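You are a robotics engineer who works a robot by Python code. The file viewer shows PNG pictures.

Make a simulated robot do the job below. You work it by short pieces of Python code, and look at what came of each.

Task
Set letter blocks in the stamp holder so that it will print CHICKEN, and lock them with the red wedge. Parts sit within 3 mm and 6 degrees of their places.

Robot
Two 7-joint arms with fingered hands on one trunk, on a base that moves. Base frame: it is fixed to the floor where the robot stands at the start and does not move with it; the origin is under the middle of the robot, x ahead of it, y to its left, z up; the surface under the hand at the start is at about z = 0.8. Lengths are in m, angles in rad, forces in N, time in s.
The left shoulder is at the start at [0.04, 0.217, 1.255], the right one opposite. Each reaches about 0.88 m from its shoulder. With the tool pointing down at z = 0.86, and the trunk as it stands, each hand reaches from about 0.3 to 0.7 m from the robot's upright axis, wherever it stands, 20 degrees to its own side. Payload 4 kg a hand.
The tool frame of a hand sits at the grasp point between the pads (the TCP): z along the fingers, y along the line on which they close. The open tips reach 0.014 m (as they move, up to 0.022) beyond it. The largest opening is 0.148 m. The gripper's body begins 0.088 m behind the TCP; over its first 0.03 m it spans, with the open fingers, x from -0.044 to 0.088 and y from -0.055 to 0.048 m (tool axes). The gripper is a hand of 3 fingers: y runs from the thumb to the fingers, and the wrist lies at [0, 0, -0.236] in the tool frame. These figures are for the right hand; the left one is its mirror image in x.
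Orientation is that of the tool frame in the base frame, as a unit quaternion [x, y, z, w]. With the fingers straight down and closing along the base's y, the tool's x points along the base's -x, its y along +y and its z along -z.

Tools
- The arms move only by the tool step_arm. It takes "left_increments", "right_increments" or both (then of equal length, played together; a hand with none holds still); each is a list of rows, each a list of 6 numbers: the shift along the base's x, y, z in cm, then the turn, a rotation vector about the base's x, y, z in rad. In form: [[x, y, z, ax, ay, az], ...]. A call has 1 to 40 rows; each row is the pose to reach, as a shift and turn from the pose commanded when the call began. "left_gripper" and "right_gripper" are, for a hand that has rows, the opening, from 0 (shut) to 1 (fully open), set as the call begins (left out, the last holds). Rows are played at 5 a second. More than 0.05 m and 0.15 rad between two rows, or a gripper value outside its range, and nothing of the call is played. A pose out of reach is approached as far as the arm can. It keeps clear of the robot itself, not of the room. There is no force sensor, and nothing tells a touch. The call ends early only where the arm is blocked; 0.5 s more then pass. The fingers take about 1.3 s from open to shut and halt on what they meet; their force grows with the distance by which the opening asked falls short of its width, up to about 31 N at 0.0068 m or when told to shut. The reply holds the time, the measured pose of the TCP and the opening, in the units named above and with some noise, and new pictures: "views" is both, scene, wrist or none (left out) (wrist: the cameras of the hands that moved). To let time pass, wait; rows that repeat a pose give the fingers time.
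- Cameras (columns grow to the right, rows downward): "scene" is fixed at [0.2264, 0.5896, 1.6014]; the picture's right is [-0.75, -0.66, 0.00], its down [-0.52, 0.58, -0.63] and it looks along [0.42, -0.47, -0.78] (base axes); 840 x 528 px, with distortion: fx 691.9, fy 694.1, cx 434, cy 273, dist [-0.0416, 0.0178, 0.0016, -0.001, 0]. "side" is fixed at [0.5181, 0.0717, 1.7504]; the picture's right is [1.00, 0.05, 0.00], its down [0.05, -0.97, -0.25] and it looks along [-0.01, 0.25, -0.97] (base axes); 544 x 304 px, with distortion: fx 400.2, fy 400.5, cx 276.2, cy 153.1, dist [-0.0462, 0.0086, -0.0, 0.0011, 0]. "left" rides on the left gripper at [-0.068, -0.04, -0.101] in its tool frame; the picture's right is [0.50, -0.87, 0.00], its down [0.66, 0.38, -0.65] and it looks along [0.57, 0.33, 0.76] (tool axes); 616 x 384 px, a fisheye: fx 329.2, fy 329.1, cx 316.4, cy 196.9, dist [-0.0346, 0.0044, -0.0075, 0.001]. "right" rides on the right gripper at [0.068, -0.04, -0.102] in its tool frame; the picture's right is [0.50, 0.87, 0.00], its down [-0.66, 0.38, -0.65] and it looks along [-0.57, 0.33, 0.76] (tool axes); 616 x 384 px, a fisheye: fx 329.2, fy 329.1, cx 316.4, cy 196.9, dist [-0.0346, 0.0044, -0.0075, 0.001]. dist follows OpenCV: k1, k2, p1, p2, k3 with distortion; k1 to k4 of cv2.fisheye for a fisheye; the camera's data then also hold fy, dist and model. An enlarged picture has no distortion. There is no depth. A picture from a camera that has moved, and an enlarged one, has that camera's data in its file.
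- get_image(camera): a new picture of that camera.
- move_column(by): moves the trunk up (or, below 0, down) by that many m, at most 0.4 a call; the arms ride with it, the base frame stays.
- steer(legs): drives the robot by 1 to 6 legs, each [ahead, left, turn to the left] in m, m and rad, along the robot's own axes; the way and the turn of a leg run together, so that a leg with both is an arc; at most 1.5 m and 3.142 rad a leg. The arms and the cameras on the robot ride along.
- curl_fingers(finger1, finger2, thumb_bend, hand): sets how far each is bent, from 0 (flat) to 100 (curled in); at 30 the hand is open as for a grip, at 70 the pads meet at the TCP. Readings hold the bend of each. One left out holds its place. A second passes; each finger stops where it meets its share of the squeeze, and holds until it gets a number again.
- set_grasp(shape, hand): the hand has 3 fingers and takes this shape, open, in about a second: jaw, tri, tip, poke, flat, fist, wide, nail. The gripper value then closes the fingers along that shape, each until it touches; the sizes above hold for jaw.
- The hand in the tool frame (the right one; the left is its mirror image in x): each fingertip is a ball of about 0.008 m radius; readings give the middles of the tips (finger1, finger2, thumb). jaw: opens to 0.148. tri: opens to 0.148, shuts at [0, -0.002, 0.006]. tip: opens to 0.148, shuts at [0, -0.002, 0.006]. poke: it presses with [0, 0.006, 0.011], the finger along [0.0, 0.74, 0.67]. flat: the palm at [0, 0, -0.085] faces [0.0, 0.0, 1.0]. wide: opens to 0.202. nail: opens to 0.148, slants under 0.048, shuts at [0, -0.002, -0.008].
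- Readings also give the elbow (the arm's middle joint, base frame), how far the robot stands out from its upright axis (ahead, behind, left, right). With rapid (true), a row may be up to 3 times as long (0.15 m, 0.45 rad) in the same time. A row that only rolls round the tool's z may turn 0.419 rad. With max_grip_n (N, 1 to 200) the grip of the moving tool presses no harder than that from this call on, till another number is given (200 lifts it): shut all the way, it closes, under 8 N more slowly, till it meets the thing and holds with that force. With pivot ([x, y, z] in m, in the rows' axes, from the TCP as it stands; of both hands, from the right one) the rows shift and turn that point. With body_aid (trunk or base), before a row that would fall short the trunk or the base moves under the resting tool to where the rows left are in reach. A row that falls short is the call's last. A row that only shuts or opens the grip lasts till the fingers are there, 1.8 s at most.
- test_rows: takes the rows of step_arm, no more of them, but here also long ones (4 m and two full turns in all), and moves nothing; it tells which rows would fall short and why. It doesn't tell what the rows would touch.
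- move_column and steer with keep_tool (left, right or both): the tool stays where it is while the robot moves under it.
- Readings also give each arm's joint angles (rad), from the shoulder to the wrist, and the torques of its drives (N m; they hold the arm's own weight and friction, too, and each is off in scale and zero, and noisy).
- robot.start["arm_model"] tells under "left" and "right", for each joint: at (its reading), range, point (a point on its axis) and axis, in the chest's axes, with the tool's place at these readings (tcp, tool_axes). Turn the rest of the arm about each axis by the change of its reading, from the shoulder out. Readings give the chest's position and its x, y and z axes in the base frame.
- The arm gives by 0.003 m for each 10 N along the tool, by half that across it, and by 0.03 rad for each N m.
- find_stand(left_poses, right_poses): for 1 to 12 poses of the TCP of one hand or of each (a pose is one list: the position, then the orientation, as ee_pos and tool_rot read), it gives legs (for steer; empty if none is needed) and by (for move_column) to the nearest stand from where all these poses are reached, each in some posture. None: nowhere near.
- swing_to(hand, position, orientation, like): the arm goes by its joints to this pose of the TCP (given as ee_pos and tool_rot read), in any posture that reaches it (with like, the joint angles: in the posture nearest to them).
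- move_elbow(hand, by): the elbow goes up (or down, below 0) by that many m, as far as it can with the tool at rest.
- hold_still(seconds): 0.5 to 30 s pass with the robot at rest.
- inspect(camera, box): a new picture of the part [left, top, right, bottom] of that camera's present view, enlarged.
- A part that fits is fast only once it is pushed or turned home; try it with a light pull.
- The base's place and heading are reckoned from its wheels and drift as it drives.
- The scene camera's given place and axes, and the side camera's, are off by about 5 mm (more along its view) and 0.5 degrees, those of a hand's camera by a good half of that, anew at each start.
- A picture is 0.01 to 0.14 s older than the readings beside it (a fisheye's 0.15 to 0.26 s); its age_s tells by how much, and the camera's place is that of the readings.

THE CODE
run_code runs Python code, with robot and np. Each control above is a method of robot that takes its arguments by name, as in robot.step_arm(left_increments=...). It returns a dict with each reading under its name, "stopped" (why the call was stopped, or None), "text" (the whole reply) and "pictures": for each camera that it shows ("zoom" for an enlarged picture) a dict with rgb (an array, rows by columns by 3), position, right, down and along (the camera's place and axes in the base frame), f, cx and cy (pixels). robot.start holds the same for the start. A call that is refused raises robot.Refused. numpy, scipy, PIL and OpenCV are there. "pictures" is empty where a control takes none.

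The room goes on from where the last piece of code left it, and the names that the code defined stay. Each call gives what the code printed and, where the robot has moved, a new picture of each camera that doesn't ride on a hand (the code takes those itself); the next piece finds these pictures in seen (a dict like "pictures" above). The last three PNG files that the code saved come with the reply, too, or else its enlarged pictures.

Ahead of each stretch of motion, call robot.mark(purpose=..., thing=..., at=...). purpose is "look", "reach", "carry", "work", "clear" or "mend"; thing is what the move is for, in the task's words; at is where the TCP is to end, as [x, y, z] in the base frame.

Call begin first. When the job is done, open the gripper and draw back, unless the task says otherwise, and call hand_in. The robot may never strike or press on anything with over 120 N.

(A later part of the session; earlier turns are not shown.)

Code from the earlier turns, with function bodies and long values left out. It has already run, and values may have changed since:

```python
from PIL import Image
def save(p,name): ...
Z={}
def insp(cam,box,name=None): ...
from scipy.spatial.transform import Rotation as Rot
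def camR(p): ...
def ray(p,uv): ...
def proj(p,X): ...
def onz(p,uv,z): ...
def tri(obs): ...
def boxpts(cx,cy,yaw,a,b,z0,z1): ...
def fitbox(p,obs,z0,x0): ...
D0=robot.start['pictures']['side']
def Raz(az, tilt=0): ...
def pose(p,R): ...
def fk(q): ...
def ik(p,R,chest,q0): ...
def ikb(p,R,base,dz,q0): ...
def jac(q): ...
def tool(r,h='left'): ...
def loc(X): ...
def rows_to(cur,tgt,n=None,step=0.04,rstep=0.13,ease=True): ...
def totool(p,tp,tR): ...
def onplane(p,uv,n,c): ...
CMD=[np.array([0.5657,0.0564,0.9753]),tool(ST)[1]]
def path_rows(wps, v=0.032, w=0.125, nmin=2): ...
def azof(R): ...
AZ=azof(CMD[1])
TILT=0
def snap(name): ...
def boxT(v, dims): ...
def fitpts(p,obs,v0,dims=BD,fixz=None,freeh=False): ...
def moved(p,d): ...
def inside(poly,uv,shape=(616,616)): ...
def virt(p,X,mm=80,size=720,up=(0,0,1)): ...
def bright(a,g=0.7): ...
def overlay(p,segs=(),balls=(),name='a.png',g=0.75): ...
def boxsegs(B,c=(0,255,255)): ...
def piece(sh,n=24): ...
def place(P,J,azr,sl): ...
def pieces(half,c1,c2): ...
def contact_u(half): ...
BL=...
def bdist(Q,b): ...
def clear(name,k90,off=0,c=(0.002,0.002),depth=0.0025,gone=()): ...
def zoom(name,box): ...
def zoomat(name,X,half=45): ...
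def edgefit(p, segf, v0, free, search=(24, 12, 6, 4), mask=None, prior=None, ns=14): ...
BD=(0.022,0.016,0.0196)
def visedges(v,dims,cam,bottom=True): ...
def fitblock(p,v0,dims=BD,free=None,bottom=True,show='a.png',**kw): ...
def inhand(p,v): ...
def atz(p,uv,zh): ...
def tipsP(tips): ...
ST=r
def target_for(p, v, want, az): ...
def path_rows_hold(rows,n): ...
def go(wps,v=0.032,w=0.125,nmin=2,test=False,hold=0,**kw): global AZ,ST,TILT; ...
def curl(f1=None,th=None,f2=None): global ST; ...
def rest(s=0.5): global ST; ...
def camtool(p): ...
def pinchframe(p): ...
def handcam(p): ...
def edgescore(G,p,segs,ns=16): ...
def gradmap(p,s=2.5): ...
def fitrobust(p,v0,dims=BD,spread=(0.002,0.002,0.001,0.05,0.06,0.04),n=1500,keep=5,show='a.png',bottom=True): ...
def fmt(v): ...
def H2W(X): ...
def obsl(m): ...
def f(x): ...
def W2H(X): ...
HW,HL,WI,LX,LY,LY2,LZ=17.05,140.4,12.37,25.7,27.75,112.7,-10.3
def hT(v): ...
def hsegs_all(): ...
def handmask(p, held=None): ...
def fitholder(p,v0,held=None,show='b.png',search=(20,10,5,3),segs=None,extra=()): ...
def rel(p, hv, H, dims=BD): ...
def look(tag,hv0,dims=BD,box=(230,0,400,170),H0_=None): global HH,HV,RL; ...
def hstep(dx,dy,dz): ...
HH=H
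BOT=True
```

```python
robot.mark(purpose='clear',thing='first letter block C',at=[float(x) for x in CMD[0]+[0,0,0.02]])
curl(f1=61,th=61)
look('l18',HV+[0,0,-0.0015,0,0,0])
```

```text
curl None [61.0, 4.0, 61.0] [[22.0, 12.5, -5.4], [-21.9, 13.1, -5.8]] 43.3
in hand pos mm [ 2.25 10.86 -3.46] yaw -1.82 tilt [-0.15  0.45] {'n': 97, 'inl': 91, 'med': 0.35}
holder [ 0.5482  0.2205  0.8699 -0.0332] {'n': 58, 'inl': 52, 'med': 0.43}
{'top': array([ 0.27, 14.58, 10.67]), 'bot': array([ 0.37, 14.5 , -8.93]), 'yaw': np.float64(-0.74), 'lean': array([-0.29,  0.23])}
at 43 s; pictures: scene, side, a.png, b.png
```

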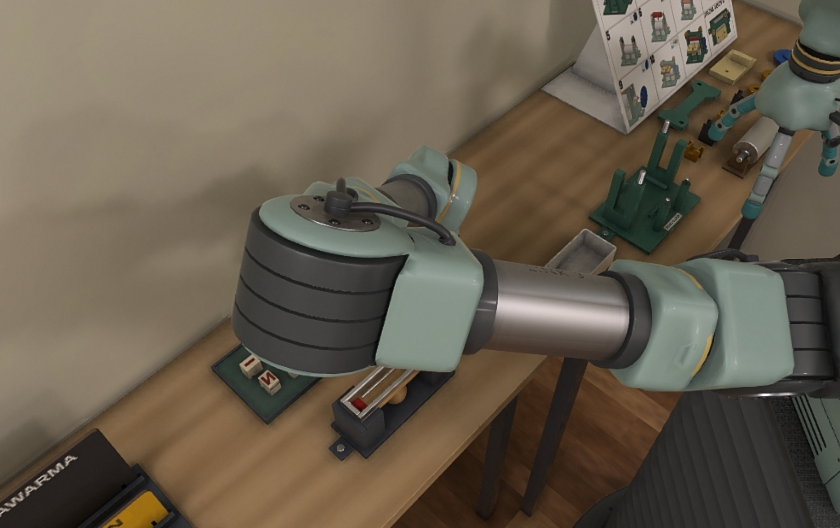

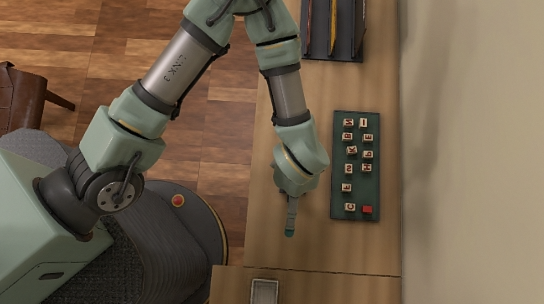

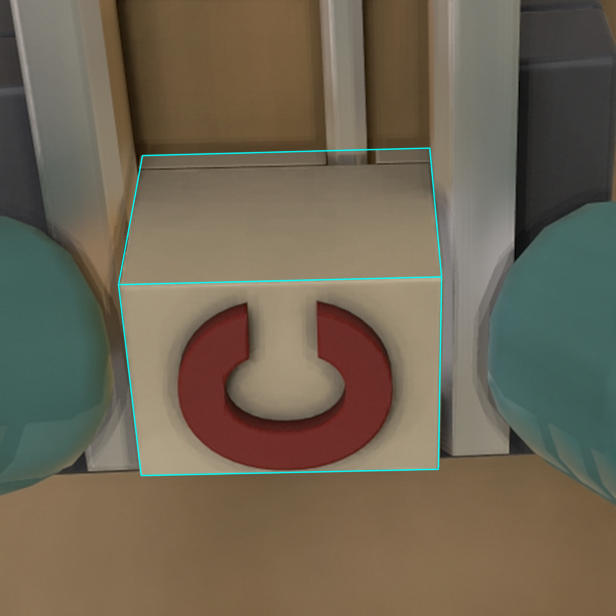

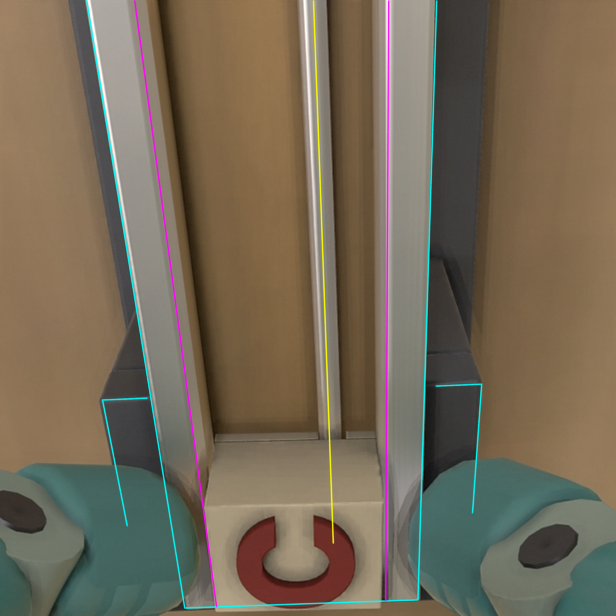

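```python
SH=np.array([-0.002,-0.006,0])   # shift of the measured tray between camera azimuth -90 and +90
def hover_tcp(name,az,want=(1.3,10,-26)):
    b=BL[name]; a=np.radians(az); u=np.array([np.cos(a),np.sin(a),0]); av=np.array([-u[1],u[0],0])
    true=np.array([b[0],b[1],0.828])+SH/2; app=true-0.0033*u+np.array([SH[0]/2,0,0])*np.sin(a)
    return app-(av*want[0]+u*want[1]+np.array([0,0,want[2]]))/1000+np.array([0.0008,-0.001,0.0003]), app
T,app=hover_tcp('H',88.8); print(T,app)
robot.mark(purpose='reach',thing='letter block H',at=[float(x) for x in T-[0,0,0.021]])
go([(CMD[0]+[0,0,0.024],AZ,0,2),([0.60,0.238,0.918],87),([0.70,0.26,0.885],88.8),(T,88.8,0,2)],hold=1)
def lookpick(tag,app,yaw,dims=BD,half=42):
    global PV,PP_
    PP_=zoomat(tag+'_c',np.array(app)-[0,0,0.008],half); PV,info=fitrobust(PP_,np.r_[app,yaw],dims,spread=(0.002,0.002,0.001,0.03),n=1500,keep=4,show='a.png',bottom=BOT)
    print('block',PV,np.degrees(PV[3]).round(2),info,'in hand',inhand(PP_,PV))
lookpick('l19',app,BL['H'][2]); snap('l19')
```

```text
[0.7246 0.2644 0.8543] [0.7227 0.2754 0.828 ]
rows 12 stopped None t 46.2 pos [0.7248 0.2636 0.8539] err mm [ 0.2 -0.8 -0.4] rot err deg [-0.14  0.22  0.02] q [ 0.2   1.78 -0.61  1.6  -1.75  1.38  0.83] elbow [0.5063, 0.4141, 1.1977]
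block [ 0.7235  0.2753  0.829  -0.0229] -1.31 {'n': 97, 'inl': 97, 'med': 0.38} in hand (array([  1.81,  12.14, -26.09]), -0.31, array([ 0.3 , -0.03]))
at 46 s; pictures: scene, side, a.png, l19.png
```

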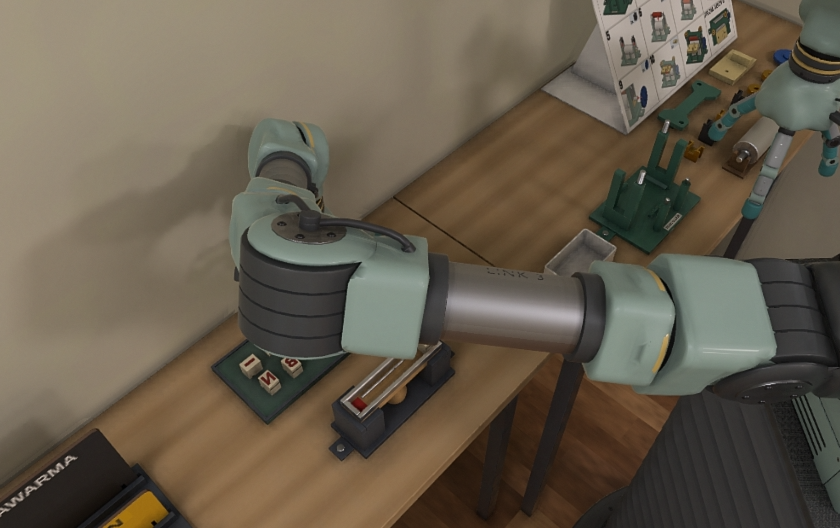

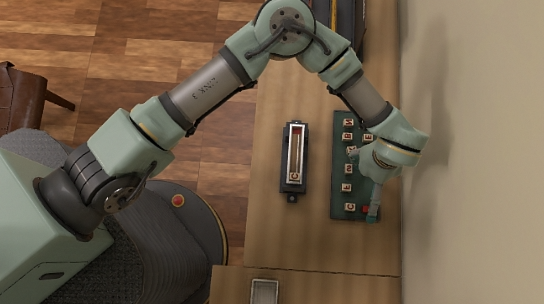

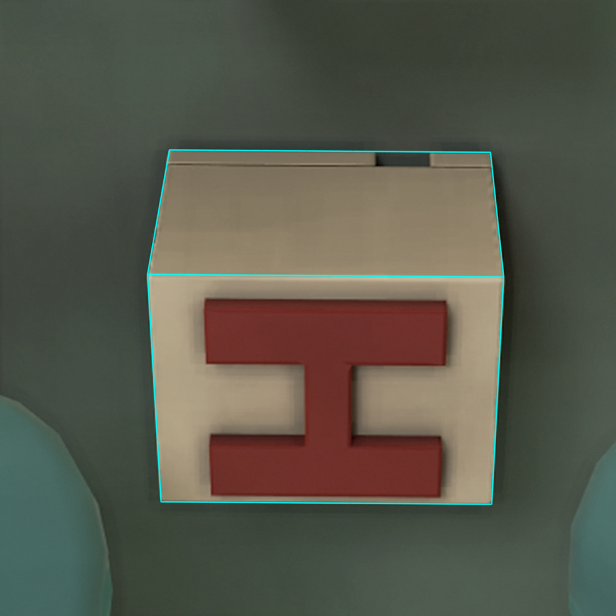

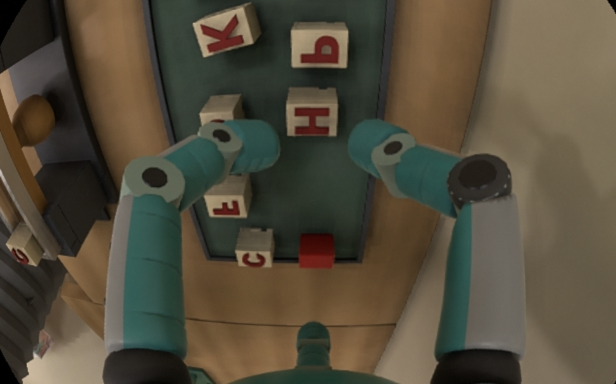

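```python
p=zoom('l19_s',[0,195,75,285]); V=virt(p,hT(HH)((0,25,0)),mm=75,size=700); overlay(V,name='b.png')
p=zoom('l19_S',[185,85,345,145]); overlay(p,name='c.png')
tp,M=pinchframe(p); print(atz(zoom('l19_f',[260,100,370,180]),(113,362),-0.0079))
overlay(Z['l19_f'],name='a.png')
```

```text
[14.8115  9.3276 -7.9   ]
at 46 s; pictures: b.png, c.png, a.png
```

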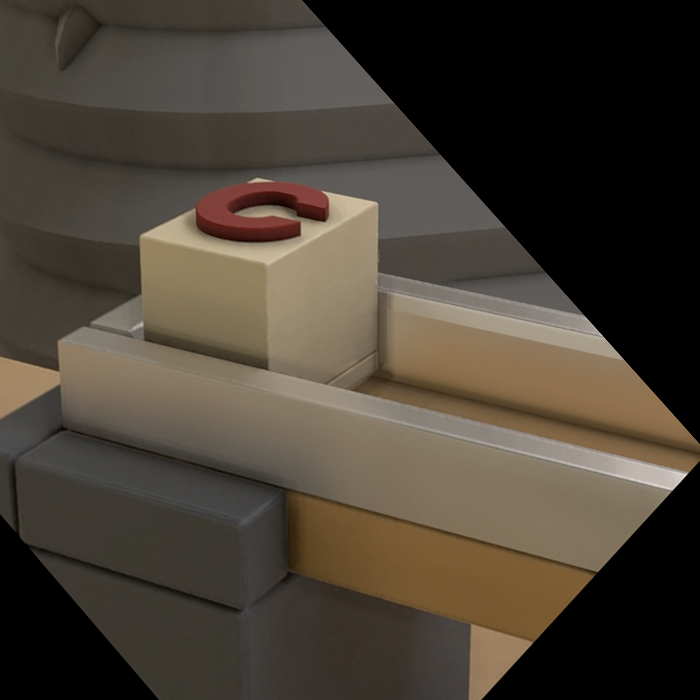

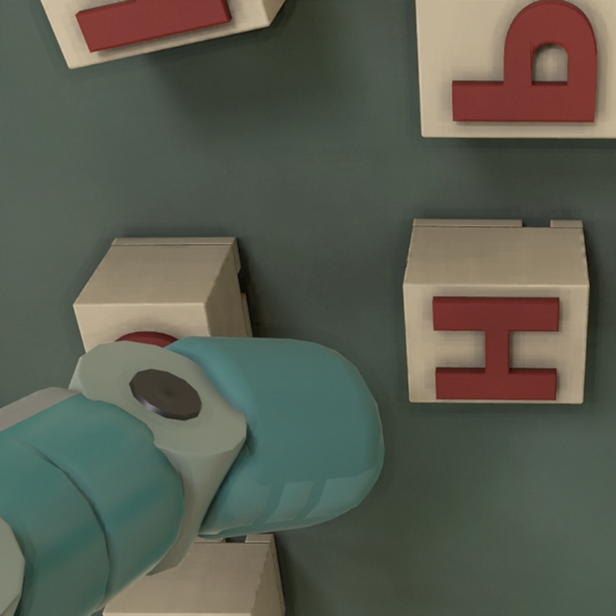

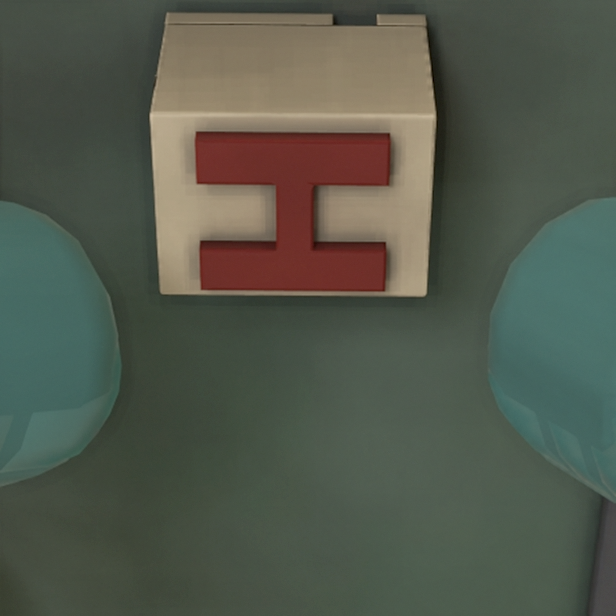

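```python
p=Z['l19_S']; zt=PV[2]; sx=onz(p,(206,303),zt); hx=onz(p,(404,285),zt); print('gap',(hx-sx)*1000)
print(atz(Z['l19_f'],(121,362),-0.0079),atz(Z['l19_f'],(489,362),-0.0079))
def to_want(want,daz=None):
    # commanded TCP that brings the block just fitted to 'want' in the hand
    h,yaw,_=inhand(PP_,PV); tp,M=pinchframe(PP_); az=AZ+(yaw if daz is None else daz)
    Rz=Rot.from_euler('z',az-AZ,degrees=True); blk=M.T@h/1000
    return PP_['cmd'][0]+blk-Rz.apply(M.T@np.array(want)/1000),az
T,az=to_want((1.9,10.0,-4.9)); print(T-CMD[0],az)
go([(T+[0,0,0.013],az,0,2),(T,az)],v=0.007,hold=1)
lookpick('l20',PV[:3],PV[3]); snap('l20')
```

```text
gap [23.8474  1.9148  0.    ]
[14.228   9.3276 -7.9   ] [-12.6115   9.3276  -7.9   ]
[-0.      0.0021 -0.0212] 88.49
rows 7 stopped None t 47.9 pos [0.7245 0.2669 0.8312] err mm [-0.1  0.4 -1.9] rot err deg [-0.02  0.41 -0.08] q [ 0.19  1.74 -0.64  1.58 -1.76  1.34  0.84] elbow [0.513, 0.412, 1.1842]
block [ 0.7221  0.2767  0.8274 -0.0274] -1.57 {'n': 96, 'inl': 94, 'med': 0.4} in hand (array([ 1.86,  9.72, -3.86]), 0.04, array([ 0.33, -0.08]))
at 48 s; pictures: scene, side, a.png, l20.png
```

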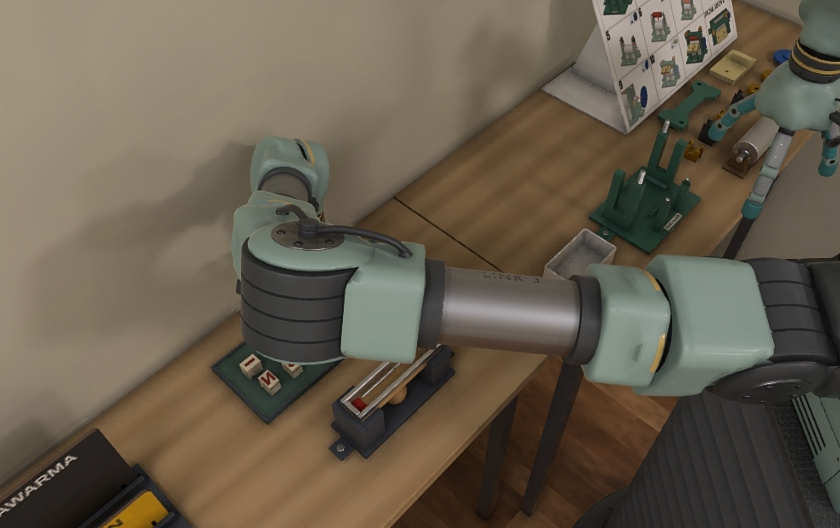

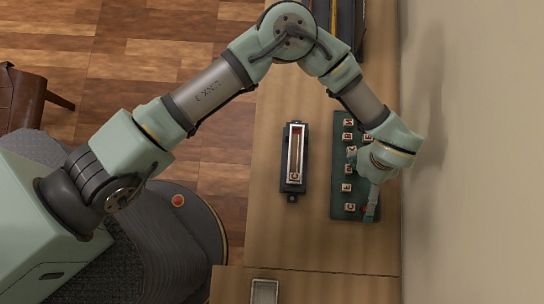

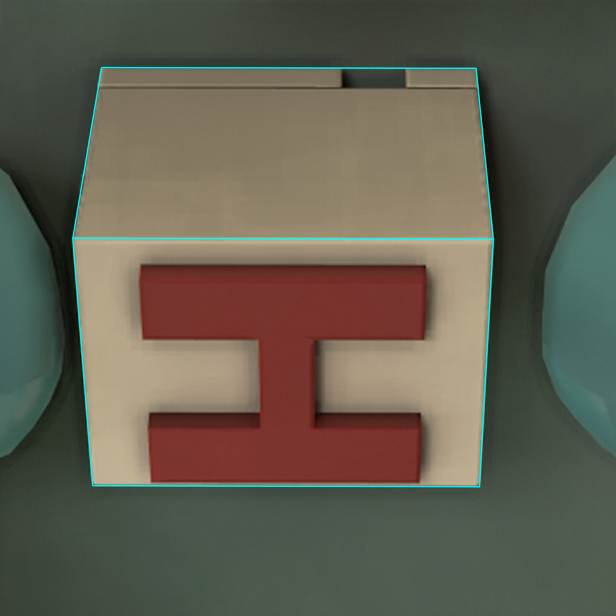

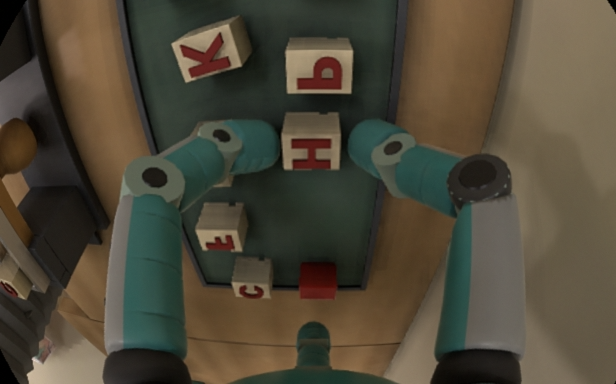

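```python
curl(f1=64.3,th=64.3)
def held(tag,hv0,dims=BD,show='a.png',spread=(0.0015,0.0015,0.001,0.05,0.04,0.04)):
    global HV
    p=zoom(tag+'_c',[260,90,370,190]); HV,info=fitrobust(handcam(p),hv0,dims,spread=spread,show=show,bottom=BOT); print('in hand',fmt(HV),info)
held('l21',[0.0015,0.009,-0.004,0,0,0])
```

```text
curl None [64.0, 4.0, 63.0] [[17.4, 9.5, -6.2], [-17.5, 9.7, -5.4]] 50.1
in hand pos mm [ 1.04  8.45 -3.21] yaw -3.23 tilt [-1.    1.06] {'n': 84, 'inl': 76, 'med': 0.24}
at 50 s; pictures: scene, side, a.png
```

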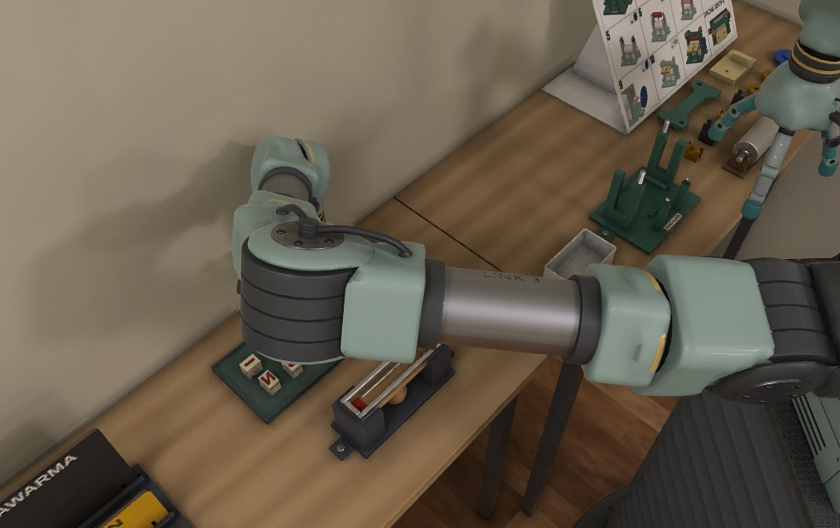

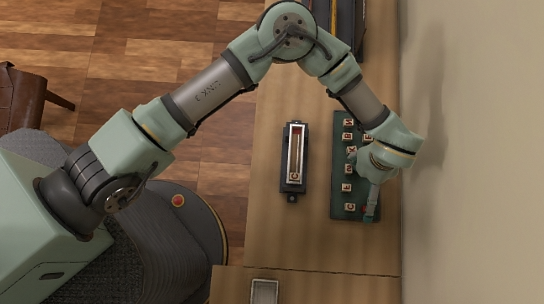

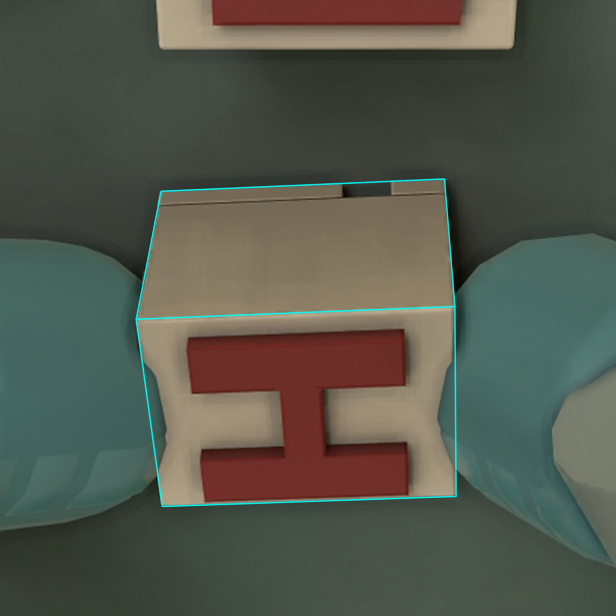

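```python
HREF=dict(o=np.array([0.5517,0.2305,0.8985])+np.array([0.0008,0,0]),az=86.1,rel=np.array([0,17.07,3.65+19.6]),hv=np.array([1.35,8.78,-5.02]),yaw=-3.16)
HAZ=88.7
def place_tcp(y,zb,hv,k90=1,x=0):
    # commanded TCP and azimuth that put the held block at channel position y with its bottom zb above the walls (mm)
    def off(az,h): 
        a=np.radians(az); u=np.array([np.cos(a),np.sin(a),0]); av=np.array([-u[1],u[0],0]); return (av*h[0]+u*(h[1]+3.3)+np.array([0,0,h[2]]))/1000
    az=HREF['az']-0.3+(np.degrees(hv[3])-HREF['yaw'])+90*(k90-1)
    blk=HREF['o']+off(HREF['az'],HREF['hv'])+Rot.from_euler('z',HAZ-90,degrees=True).apply(np.array([x,y,zb+19.6])-HREF['rel'])/1000
    return blk-off(az,hv[:3]*1000),az
T,az=place_tcp(36,4,HV); print(T,az)
robot.mark(purpose='carry',thing='letter block H',at=[float(x) for x in T+[0,-0.005,-0.011]])
go([(CMD[0]+[0,0,0.028],AZ,0,2),([0.68,0.262,0.905],87.5),([0.585,0.254,0.922],az),(T+[0,0,0.014],az,0,2),(T,az,0,2)],hold=2)
look('l22',HV)
```

```text
[0.5526 0.2498 0.897 ] 85.73187331781098
rows 15 stopped None t 53.4 pos [0.5521 0.2504 0.8974] err mm [-0.5  0.6  0.4] rot err deg [-0.33  0.34  0.1 ] q [ 0.51  2.12 -1.    2.32 -1.76  1.12  1.29] elbow [0.4263, 0.4466, 1.2913]
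in hand pos mm [ 0.96  7.75 -3.75] yaw -3.22 tilt [0.25 0.89] {'n': 83, 'inl': 70, 'med': 0.28}
holder [ 0.549   0.2204  0.8713 -0.0273] {'n': 33, 'inl': 33, 'med': 0.1}
{'top': array([ 0.66, 37.24, 22.26]), 'bot': array([ 0.86, 37.27,  2.66]), 'yaw': np.float64(0.58), 'lean': array([-0.58, -0.11])}
at 53 s; pictures: scene, side, a.png, b.png
```

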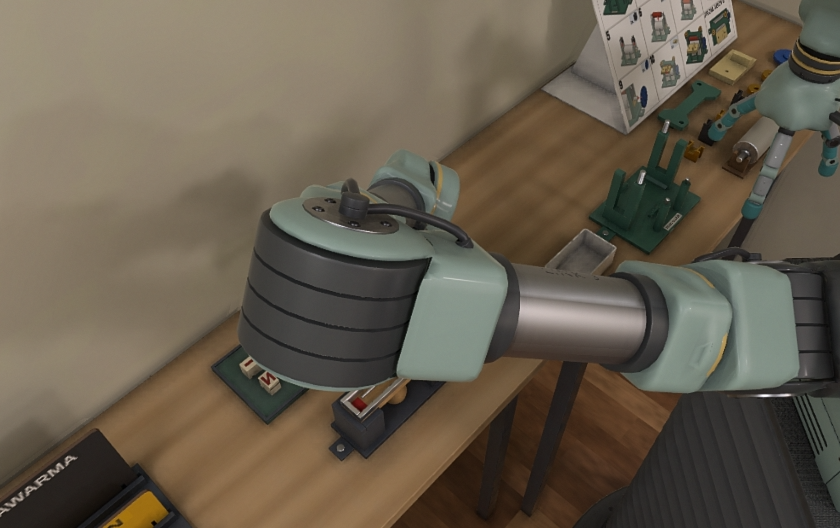

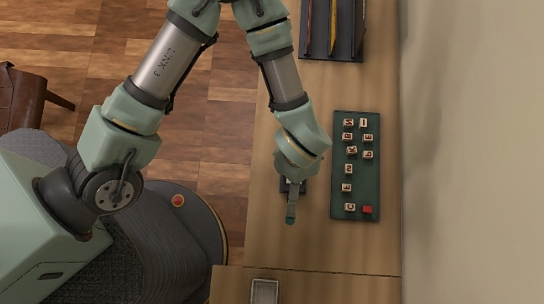

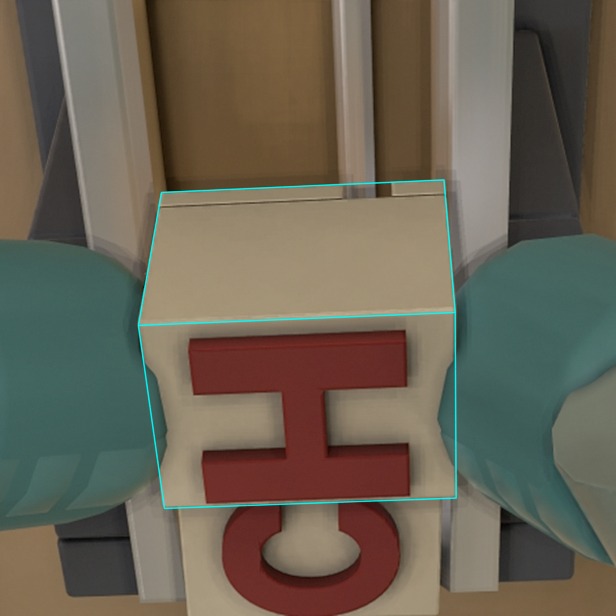

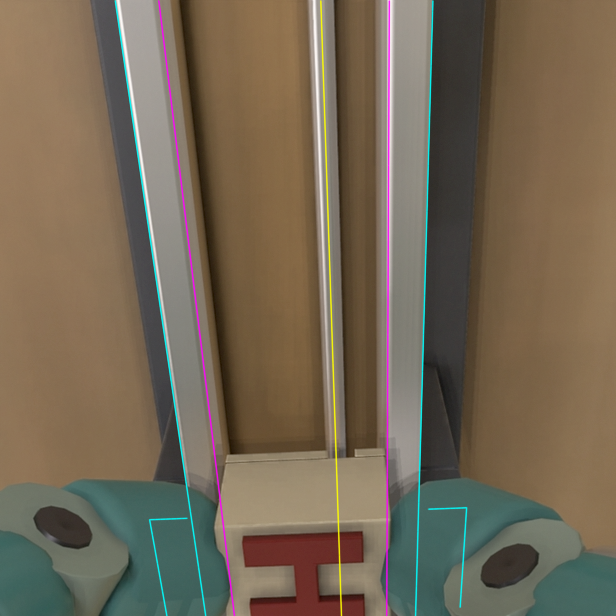

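```python
def hsegs_all():
    S=[]
    for s in (1,-1):
        for y0,y1 in ((0,35),(35,70),(70,105),(105,HL)): S+=[((s*HW,y0,0),(s*HW,y1,0))]
        S+=[((s*(HW+2.5),LY,LZ),(s*LX,LY,LZ)),((s*LX,8,LZ),(s*LX,LY,LZ)),((s*(HW+2.5),LY2,LZ),(s*LX,LY2,LZ)),((s*LX,LY2,LZ),(s*LX,HL-8,LZ))]
        S+=[((s*WI,0,0),(s*HW,0,0)),((s*WI,HL,0),(s*HW,HL,0))]
    return S
PLACED={'C':13.6}
def look(tag,hv0,dims=BD,box=(195,0,435,240),H0_=None):
    global HV,HH,RL
    p=zoom(tag+'_c',[260,90,370,190]); HV,i1=fitrobust(handcam(p),hv0,dims,spread=(0.0007,0.0007,0.0005,0.02,0.03,0.02),n=500,keep=3,show='a.png',bottom=BOT)
    p=zoom(tag+'_h',box); Hp=HH if H0_ is None else H0_; T=hT(Hp)
    hl=[(boxT(HV,dims),handcam(p))]+[(boxT(np.r_[T((0,y,9.3)),Hp[3]],(0.021,0.015,0.009)),p) for y in PLACED.values()]
    HH,i2=fitholder(p,Hp,held=hl); RL=rel(p,HV,HH,dims)
    print('in hand',fmt(HV),i1); print('holder',HH,i2); print(RL); return RL
look('l22',HV);
```

```text
in hand pos mm [ 0.96  7.75 -3.76] yaw -3.23 tilt [0.24 0.9 ] {'n': 85, 'inl': 71, 'med': 0.36}
holder [ 0.5489  0.2221  0.8716 -0.0277] {'n': 56, 'inl': 56, 'med': 0.11}
{'top': array([ 0.7 , 35.6 , 21.97]), 'bot': array([ 0.9 , 35.64,  2.37]), 'yaw': np.float64(0.61), 'lean': array([-0.59, -0.1 ])}
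at 53 s; pictures: a.png, b.png
```

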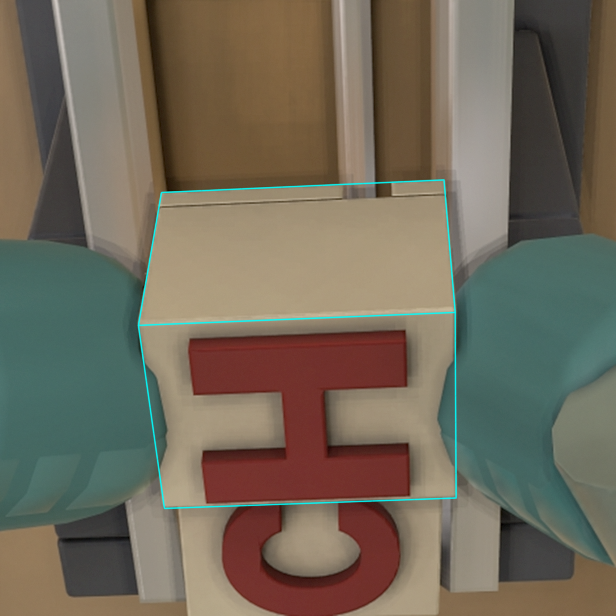

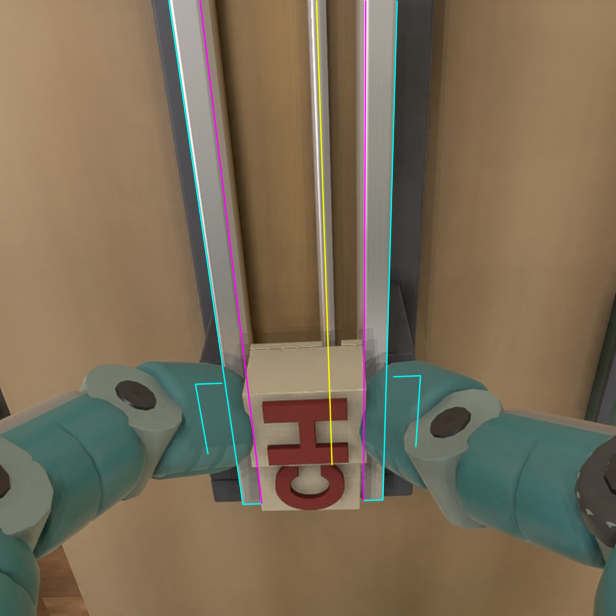

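```python
def insert(y,zb,gap=2.0,x=0.1):
    dx=x-(RL['bot'][0]+RL['top'][0])/2; dy=y-RL['bot'][1]; z0=RL['bot'][2]; az=AZ-RL['yaw']*0.8; dz=zb-z0
    d1=min(0,dy+gap+1.5) if dy<0 else 0
    go([(CMD[0]+hstep(dx,d1*0.5,min(0,1.5-z0)),az,TILT,1.5),(CMD[0]+hstep(dx,min(0,dy+gap),dz+0.8),az,TILT,2.5),(CMD[0]+hstep(dx,dy,dz),az,TILT,1.5)],v=0.006,hold=2)
insert(30.3,-6.2)
look('l23',HV);
```

```text
rows 10 stopped None t 55.4 pos [0.5506 0.2436 0.8881] err mm [-1.1 -0.9 -0.4] rot err deg [0.16 0.04 0.08] q [ 0.49  2.09 -0.99  2.34 -1.81  1.12  1.34] elbow [0.438, 0.4472, 1.2863]
in hand pos mm [ 0.86  7.88 -3.67] yaw -3.13 tilt [1.21 0.97] {'n': 85, 'inl': 69, 'med': 0.39}
holder [ 0.5501  0.2211  0.8712 -0.03  ] {'n': 51, 'inl': 50, 'med': 0.11}
{'top': array([-0.3 , 29.47, 14.15]), 'bot': array([ 0.02, 29.92, -5.44]), 'yaw': np.float64(0.1), 'lean': array([-0.92, -1.33])}
at 55 s; pictures: scene, side, a.png, b.png
```

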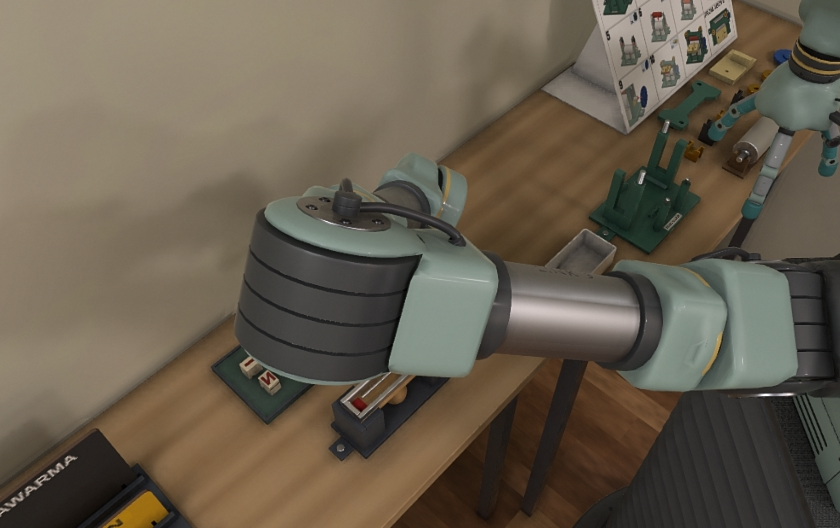

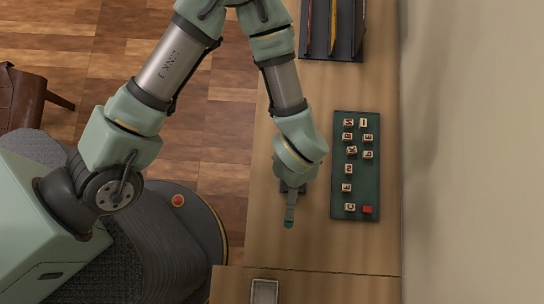

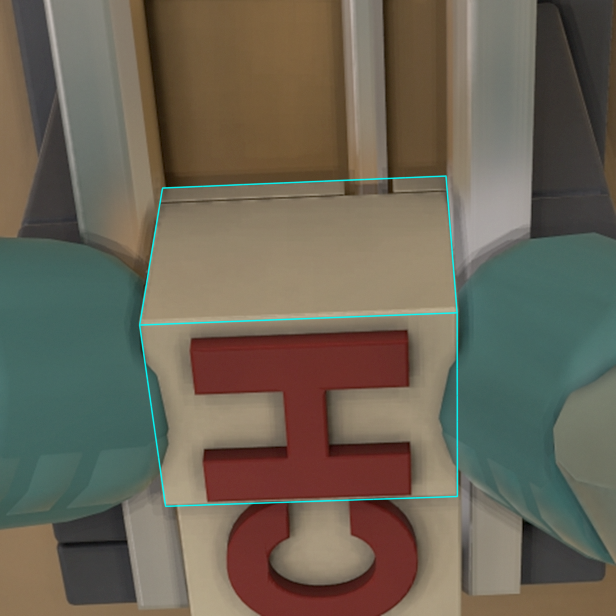

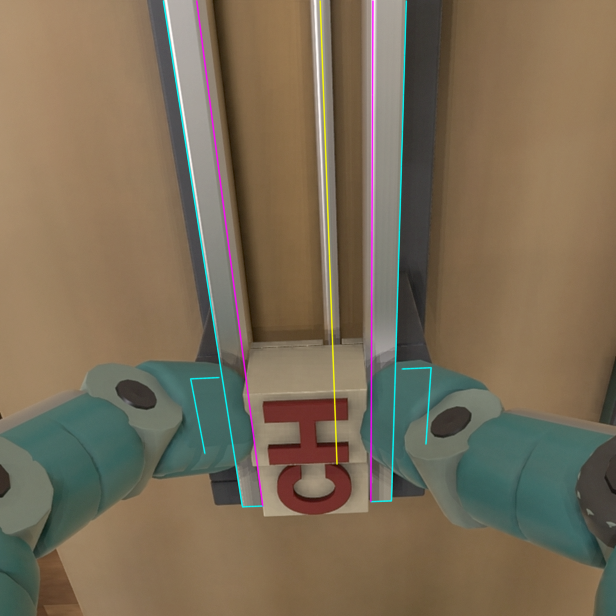

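```python
robot.mark(purpose='clear',thing='letter block H',at=[float(x) for x in CMD[0]+[0,0,0.022]])
curl(f1=61,th=61)
look('l24',HV+[0,0.0005,-0.0035,0.03,-0.02,-0.015]);
```

```text
curl None [61.0, 4.0, 61.0] [[22.0, 12.8, -5.8], [-21.7, 12.6, -5.7]] 56.5
in hand pos mm [ 1.08 10.   -5.28] yaw -3.78 tilt [0.72 0.86] {'n': 95, 'inl': 66, 'med': 0.37}
holder [ 0.5499  0.2211  0.8712 -0.0308] {'n': 60, 'inl': 60, 'med': 0.14}
{'top': array([-0.18, 31.55, 12.57]), 'bot': array([ 0.1 , 31.83, -7.03]), 'yaw': np.float64(0.82), 'lean': array([-0.81, -0.83])}
at 57 s; pictures: scene, side, a.png, b.png
```

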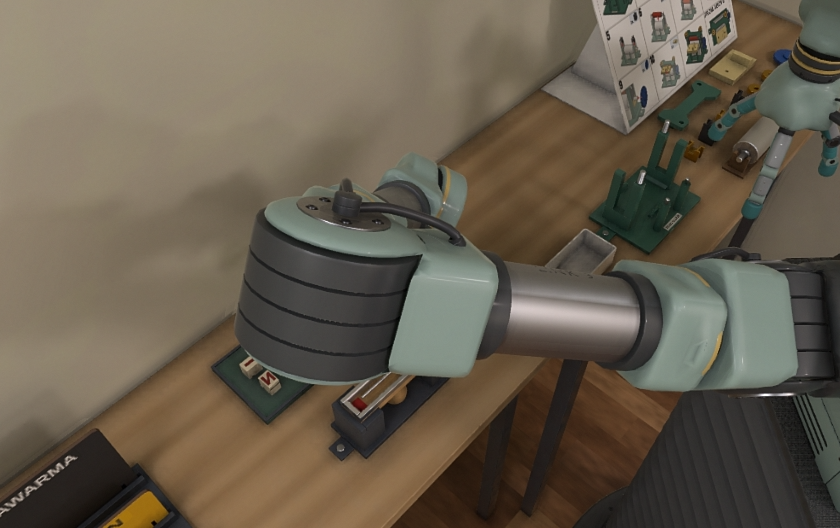

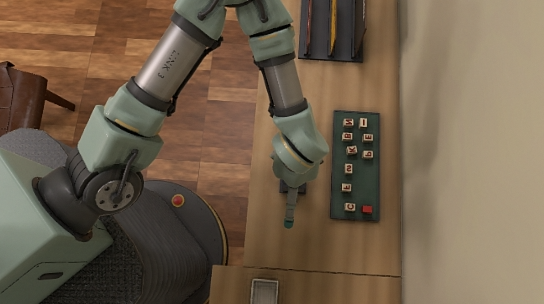

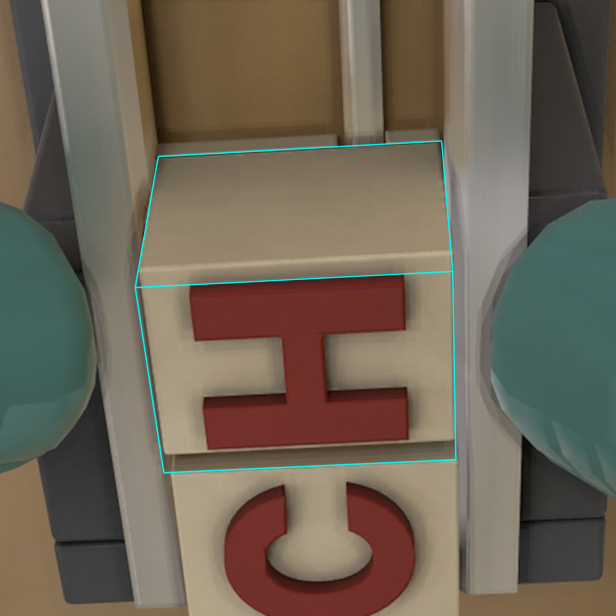

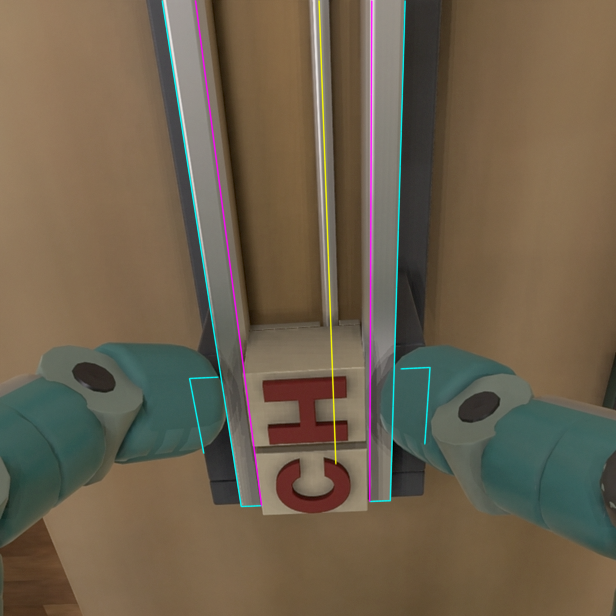

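```python
p=Z['l24_c']; o={(1,1,'t'):(139,268),(-1,1,'t'):(451,254),(-1,-1,'t'):(454,438),(1,-1,'t'):(163,454),(1,1,'b'):(160,145),(-1,1,'b'):(438,130)}
hv,_,e=fitpts(handcam(p),o,HV,dims=BD); hv,info=fitblock(handcam(p),hv,search=(5,3)); print(fmt(hv),info,rel(Z['l24_h'],hv,HH))
# camera housing and wall
p=insp('side',[250,130,330,210],'s24')
q=Z['l19']; print('wall foot',[onz(q,uv,0.802) for uv in [(492,20),(484,90),(466,170),(430,270),(397,322)]])
q=Z['l4']; print('wall foot',[onz(q,uv,0.802) for uv in [(133,20),(138,90),(160,190),(195,290),(225,350)]])
save(p,'b.png'); p=zoom('l24_w',[440,0,616,176]); save(p,'c.png')
```

```text
pos mm [ 1.06 10.33 -7.39] yaw -3.61 tilt [-0.33  0.54] {'n': 98, 'inl': 87, 'med': 0.43} {'top': array([-0.15, 31.88, 10.46]), 'bot': array([ 0.03, 31.8 , -9.14]), 'yaw': np.float64(0.66), 'lean': array([-0.51,  0.23])}
wall foot [array([0.8139, 0.324 , 0.802 ]), array([0.8165, 0.2837, 0.802 ]), array([0.8182, 0.2291, 0.802 ]), array([0.8173, 0.1261, 0.802 ]), array([0.8053, 0.0338, 0.802 ])]
wall foot [array([0.8095, 0.1627, 0.802 ]), array([0.8139, 0.1979, 0.802 ]), array([0.8182, 0.2606, 0.802 ]), array([0.8235, 0.3653, 0.802 ]), array([0.8261, 0.4929, 0.802 ])]
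at 57 s; pictures: a.png, b.png, c.png
```

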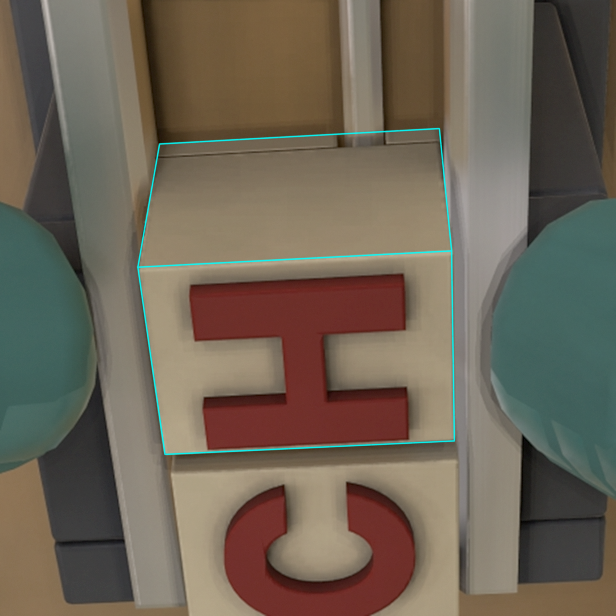

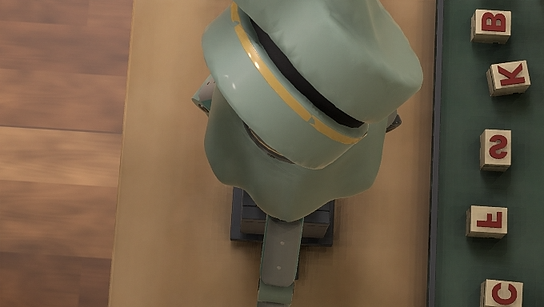

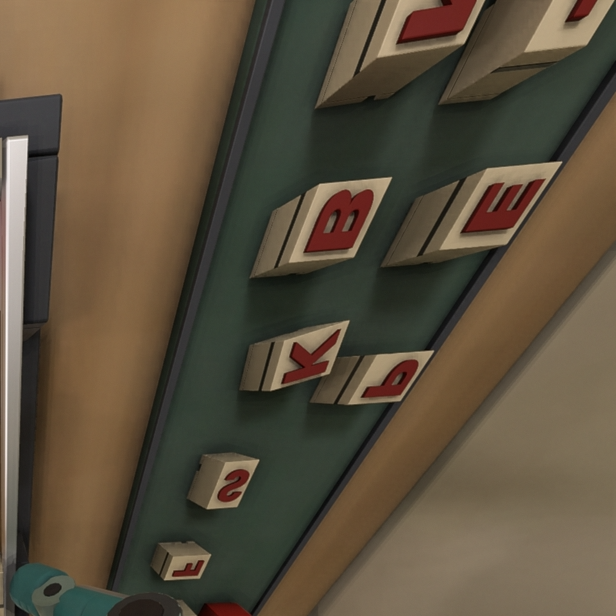

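```python
p=insp('side',[325,110,385,170],'s_t1b'); p2=insp('side',[325,165,385,225],'s_t2b')
a=np.vstack([np.hstack([Z['s_t1']['rgb'][:,150:420],p['rgb'][:,150:420]]),np.hstack([Z['s_t2']['rgb'][:,150:420],p2['rgb'][:,150:420]])]); Image.fromarray(a).save('a.png')
for uv in [(235,69),(234,78),(222,66)]:
    X=onz(D0,uv,1.20); print('housing',X,np.linalg.norm(X[:2]-[0.3529,0.3767]))
print(proj(D0,[[0.4214,0.3371,1.1971]]))
print('H case',clear('H',1,0,c=(0.0014,0.003),depth=0.0039,gone=('C2',))[0])
for off in (0,-0.003): print('I',off,clear('I',-1,off,c=(0.003,0.001),depth=0.003,gone=('C2','H'))[0])
for off in (0,0.003): print('K',off,clear('K',1,off,c=(0.003,0.0015),depth=0.003,gone=('C2','H'))[0])
```

```text
housing [0.4417 0.3405 1.2   ] 0.09587646045084064
housing [0.4414 0.3257 1.2   ] 0.10211887810902363
housing [0.4216 0.3444 1.2   ] 0.07592774015185057
[[221.6682  71.2781]]
H case [('S', np.float64(-1.2)), ('P', np.float64(14.6))]
I 0 [('N', np.float64(20.9)), ('E', np.float64(-0.4))]
I -0.003 [('N', np.float64(18.4)), ('E', np.float64(-0.4))]
K 0 [('B', np.float64(18.0)), ('P', np.float64(-0.3))]
K 0.003 [('B', np.float64(15.2)), ('P', np.float64(2.3))]
at 57 s; pictures: a.png
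```

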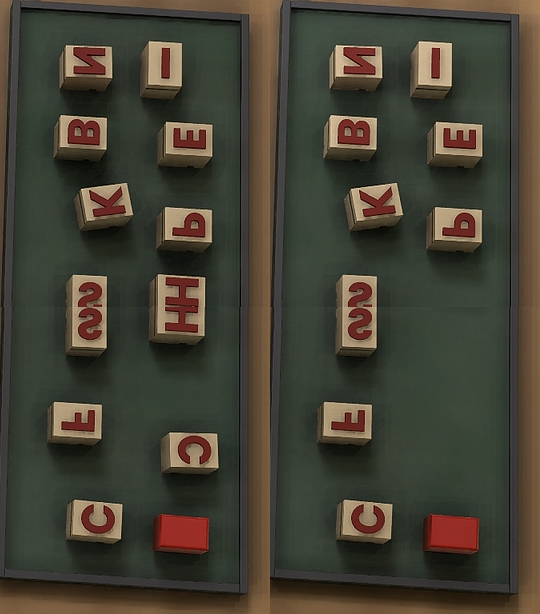

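```python
DU,DA=0.0029,-0.001
def frame(az,tilt=0):
    R=Raz(az,tilt); u=R.apply([-0.8660254,-0.5,0]); z=R.apply([0,0,-1]); return np.array([np.cross(z,u),u,z])
def hover_tcp(name,az,tilt=0,want=(1.3,10,-4.8),up=0.021):
    b=BL[name]; true=np.array([b[0]+DA,b[1]-DU,0.828]); M=frame(az,tilt); app=true-DU*M[1]-DA*M[0]
    return app-M.T@np.array(want)/1000+np.array([0.0003,0,up+0.0003]), app
T,app=hover_tcp('I',-0.5,-8,want=(0.3,10.4,-4.8)); print(T,app)
wp=[(CMD[0]+[0,0,0.026],AZ,0,2),([0.60,0.31,0.922],45,-1),([0.675,0.378,0.917],6,-6),([T[0]-0.002,T[1],0.895],-0.5,-8),(T,-0.5,-8,2)]
go(wp,test=True)
rows,Y=path_rows(wp)
for y in Y:
    M=frame(y[3],y[4]); print(y.round(3),'idle',(y[:3]+M.T@[0,-0.109,0.002]).round(3),'cam',(y[:3]+M.T@[0,0.102,0.10]).round(3))
```

```text
[0.7043 0.3935 0.8522] [0.7149 0.3937 0.8276]
19 every row is in reach
left fingertips at the last pose, as now bent (base frame): [[0.717, 0.416, 0.848], [0.593, 0.395, 0.848], [0.716, 0.372, 0.847]]
[ 0.552  0.244  0.895 85.244  0.   ] idle [0.543 0.136 0.897] cam [0.56  0.346 0.995]
[ 0.552  0.244  0.908 85.244  0.   ] idle [0.543 0.136 0.91 ] cam [0.56  0.346 1.008]
[ 0.552  0.245  0.915 85.2   -0.001] idle [0.543 0.136 0.917] cam [0.56  0.346 1.015]
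[ 0.555  0.249  0.917 82.657 -0.045] idle [0.541 0.14  0.919] cam [0.568 0.35  1.017]
[ 0.561  0.258  0.919 76.97  -0.151] idle [0.536 0.152 0.921] cam [0.584 0.357 1.019]
[ 0.569  0.27   0.92  69.225 -0.31 ] idle [0.531 0.168 0.922] cam [0.605 0.365 1.021]
[ 0.58   0.284  0.921 60.509 -0.514] idle [0.526 0.19  0.922] cam [0.63  0.372 1.022]
[ 0.59   0.299  0.922 51.908 -0.754] idle [0.523 0.213 0.922] cam [0.653 0.378 1.023]
[ 0.601  0.311  0.922 44.5   -1.022] idle [0.523 0.234 0.922] cam [0.672 0.381 1.024]
[ 0.611  0.322  0.922 37.736 -1.447] idle [0.525 0.255 0.921] cam [0.69  0.383 1.024]
[ 0.622  0.333  0.922 30.824 -2.103] idle [0.528 0.278 0.92 ] cam [0.706 0.384 1.025]
[ 0.634  0.345  0.921 23.939 -2.945] idle [0.534 0.301 0.917] cam [0.722 0.384 1.026]
[ 0.647  0.356  0.92  17.253 -3.933] idle [0.543 0.324 0.914] cam [0.738 0.385 1.027]
[ 0.661  0.368  0.919 10.94  -5.024] idle [0.555 0.347 0.911] cam [0.753 0.386 1.027]
[ 0.678  0.38   0.916  5.103 -6.212] idle [0.57  0.37  0.906] cam [0.768 0.388 1.027]
[ 0.701  0.393  0.898 -0.36  -7.949] idle [0.593 0.394 0.885] cam [0.789 0.393 1.011]
[ 0.704  0.394  0.879 -0.5   -8.   ] idle [0.595 0.394 0.866] cam [0.791 0.393 0.992]
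[ 0.704  0.394  0.862 -0.5   -8.   ] idle [0.596 0.394 0.849] cam [0.791 0.393 0.975]
[ 0.704  0.394  0.852 -0.5   -8.   ] idle [0.596 0.394 0.839] cam [0.791 0.393 0.965]
at 57 s; pictures: scene, side
```

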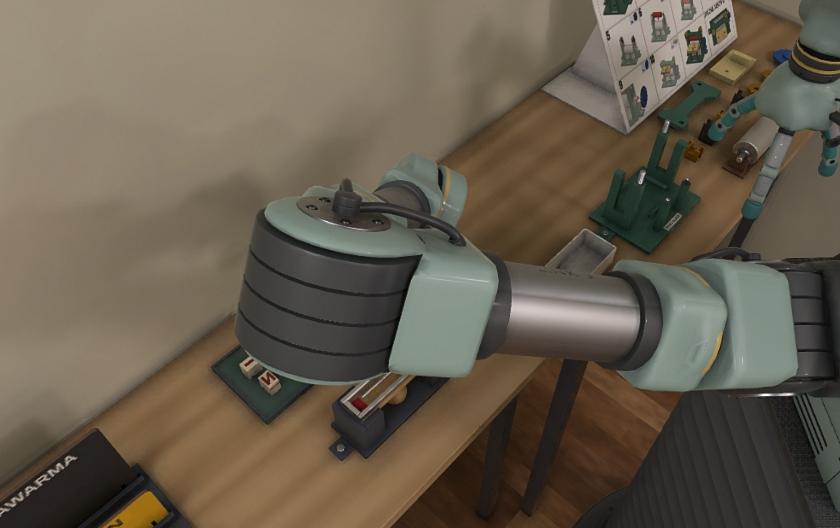

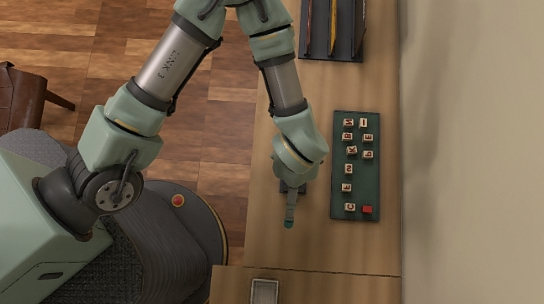

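```python
PLACED['H']=31.0
robot.mark(purpose='reach',thing='letter block I',at=[float(x) for x in T-[0,0,0.021]])
go(wp,hold=2)
lookpick('l25',app,BL['I'][2]); snap('l25'); p=zoom('l25_f',[260,100,370,180]); overlay(p,name='b.png')
```

```text
Traceback (most recent call last):
  File "code62", line 4, in <module>
    go(wp,hold=2)
    ~~^^^^^^^^^^^
  File "code39", line 11, in go
    r=robot.step_arm(left_increments=rows,**kw); ST=r
Refused: row 7 steps farther than a row can; nothing moved
at 57 s; pictures: scene, side
```

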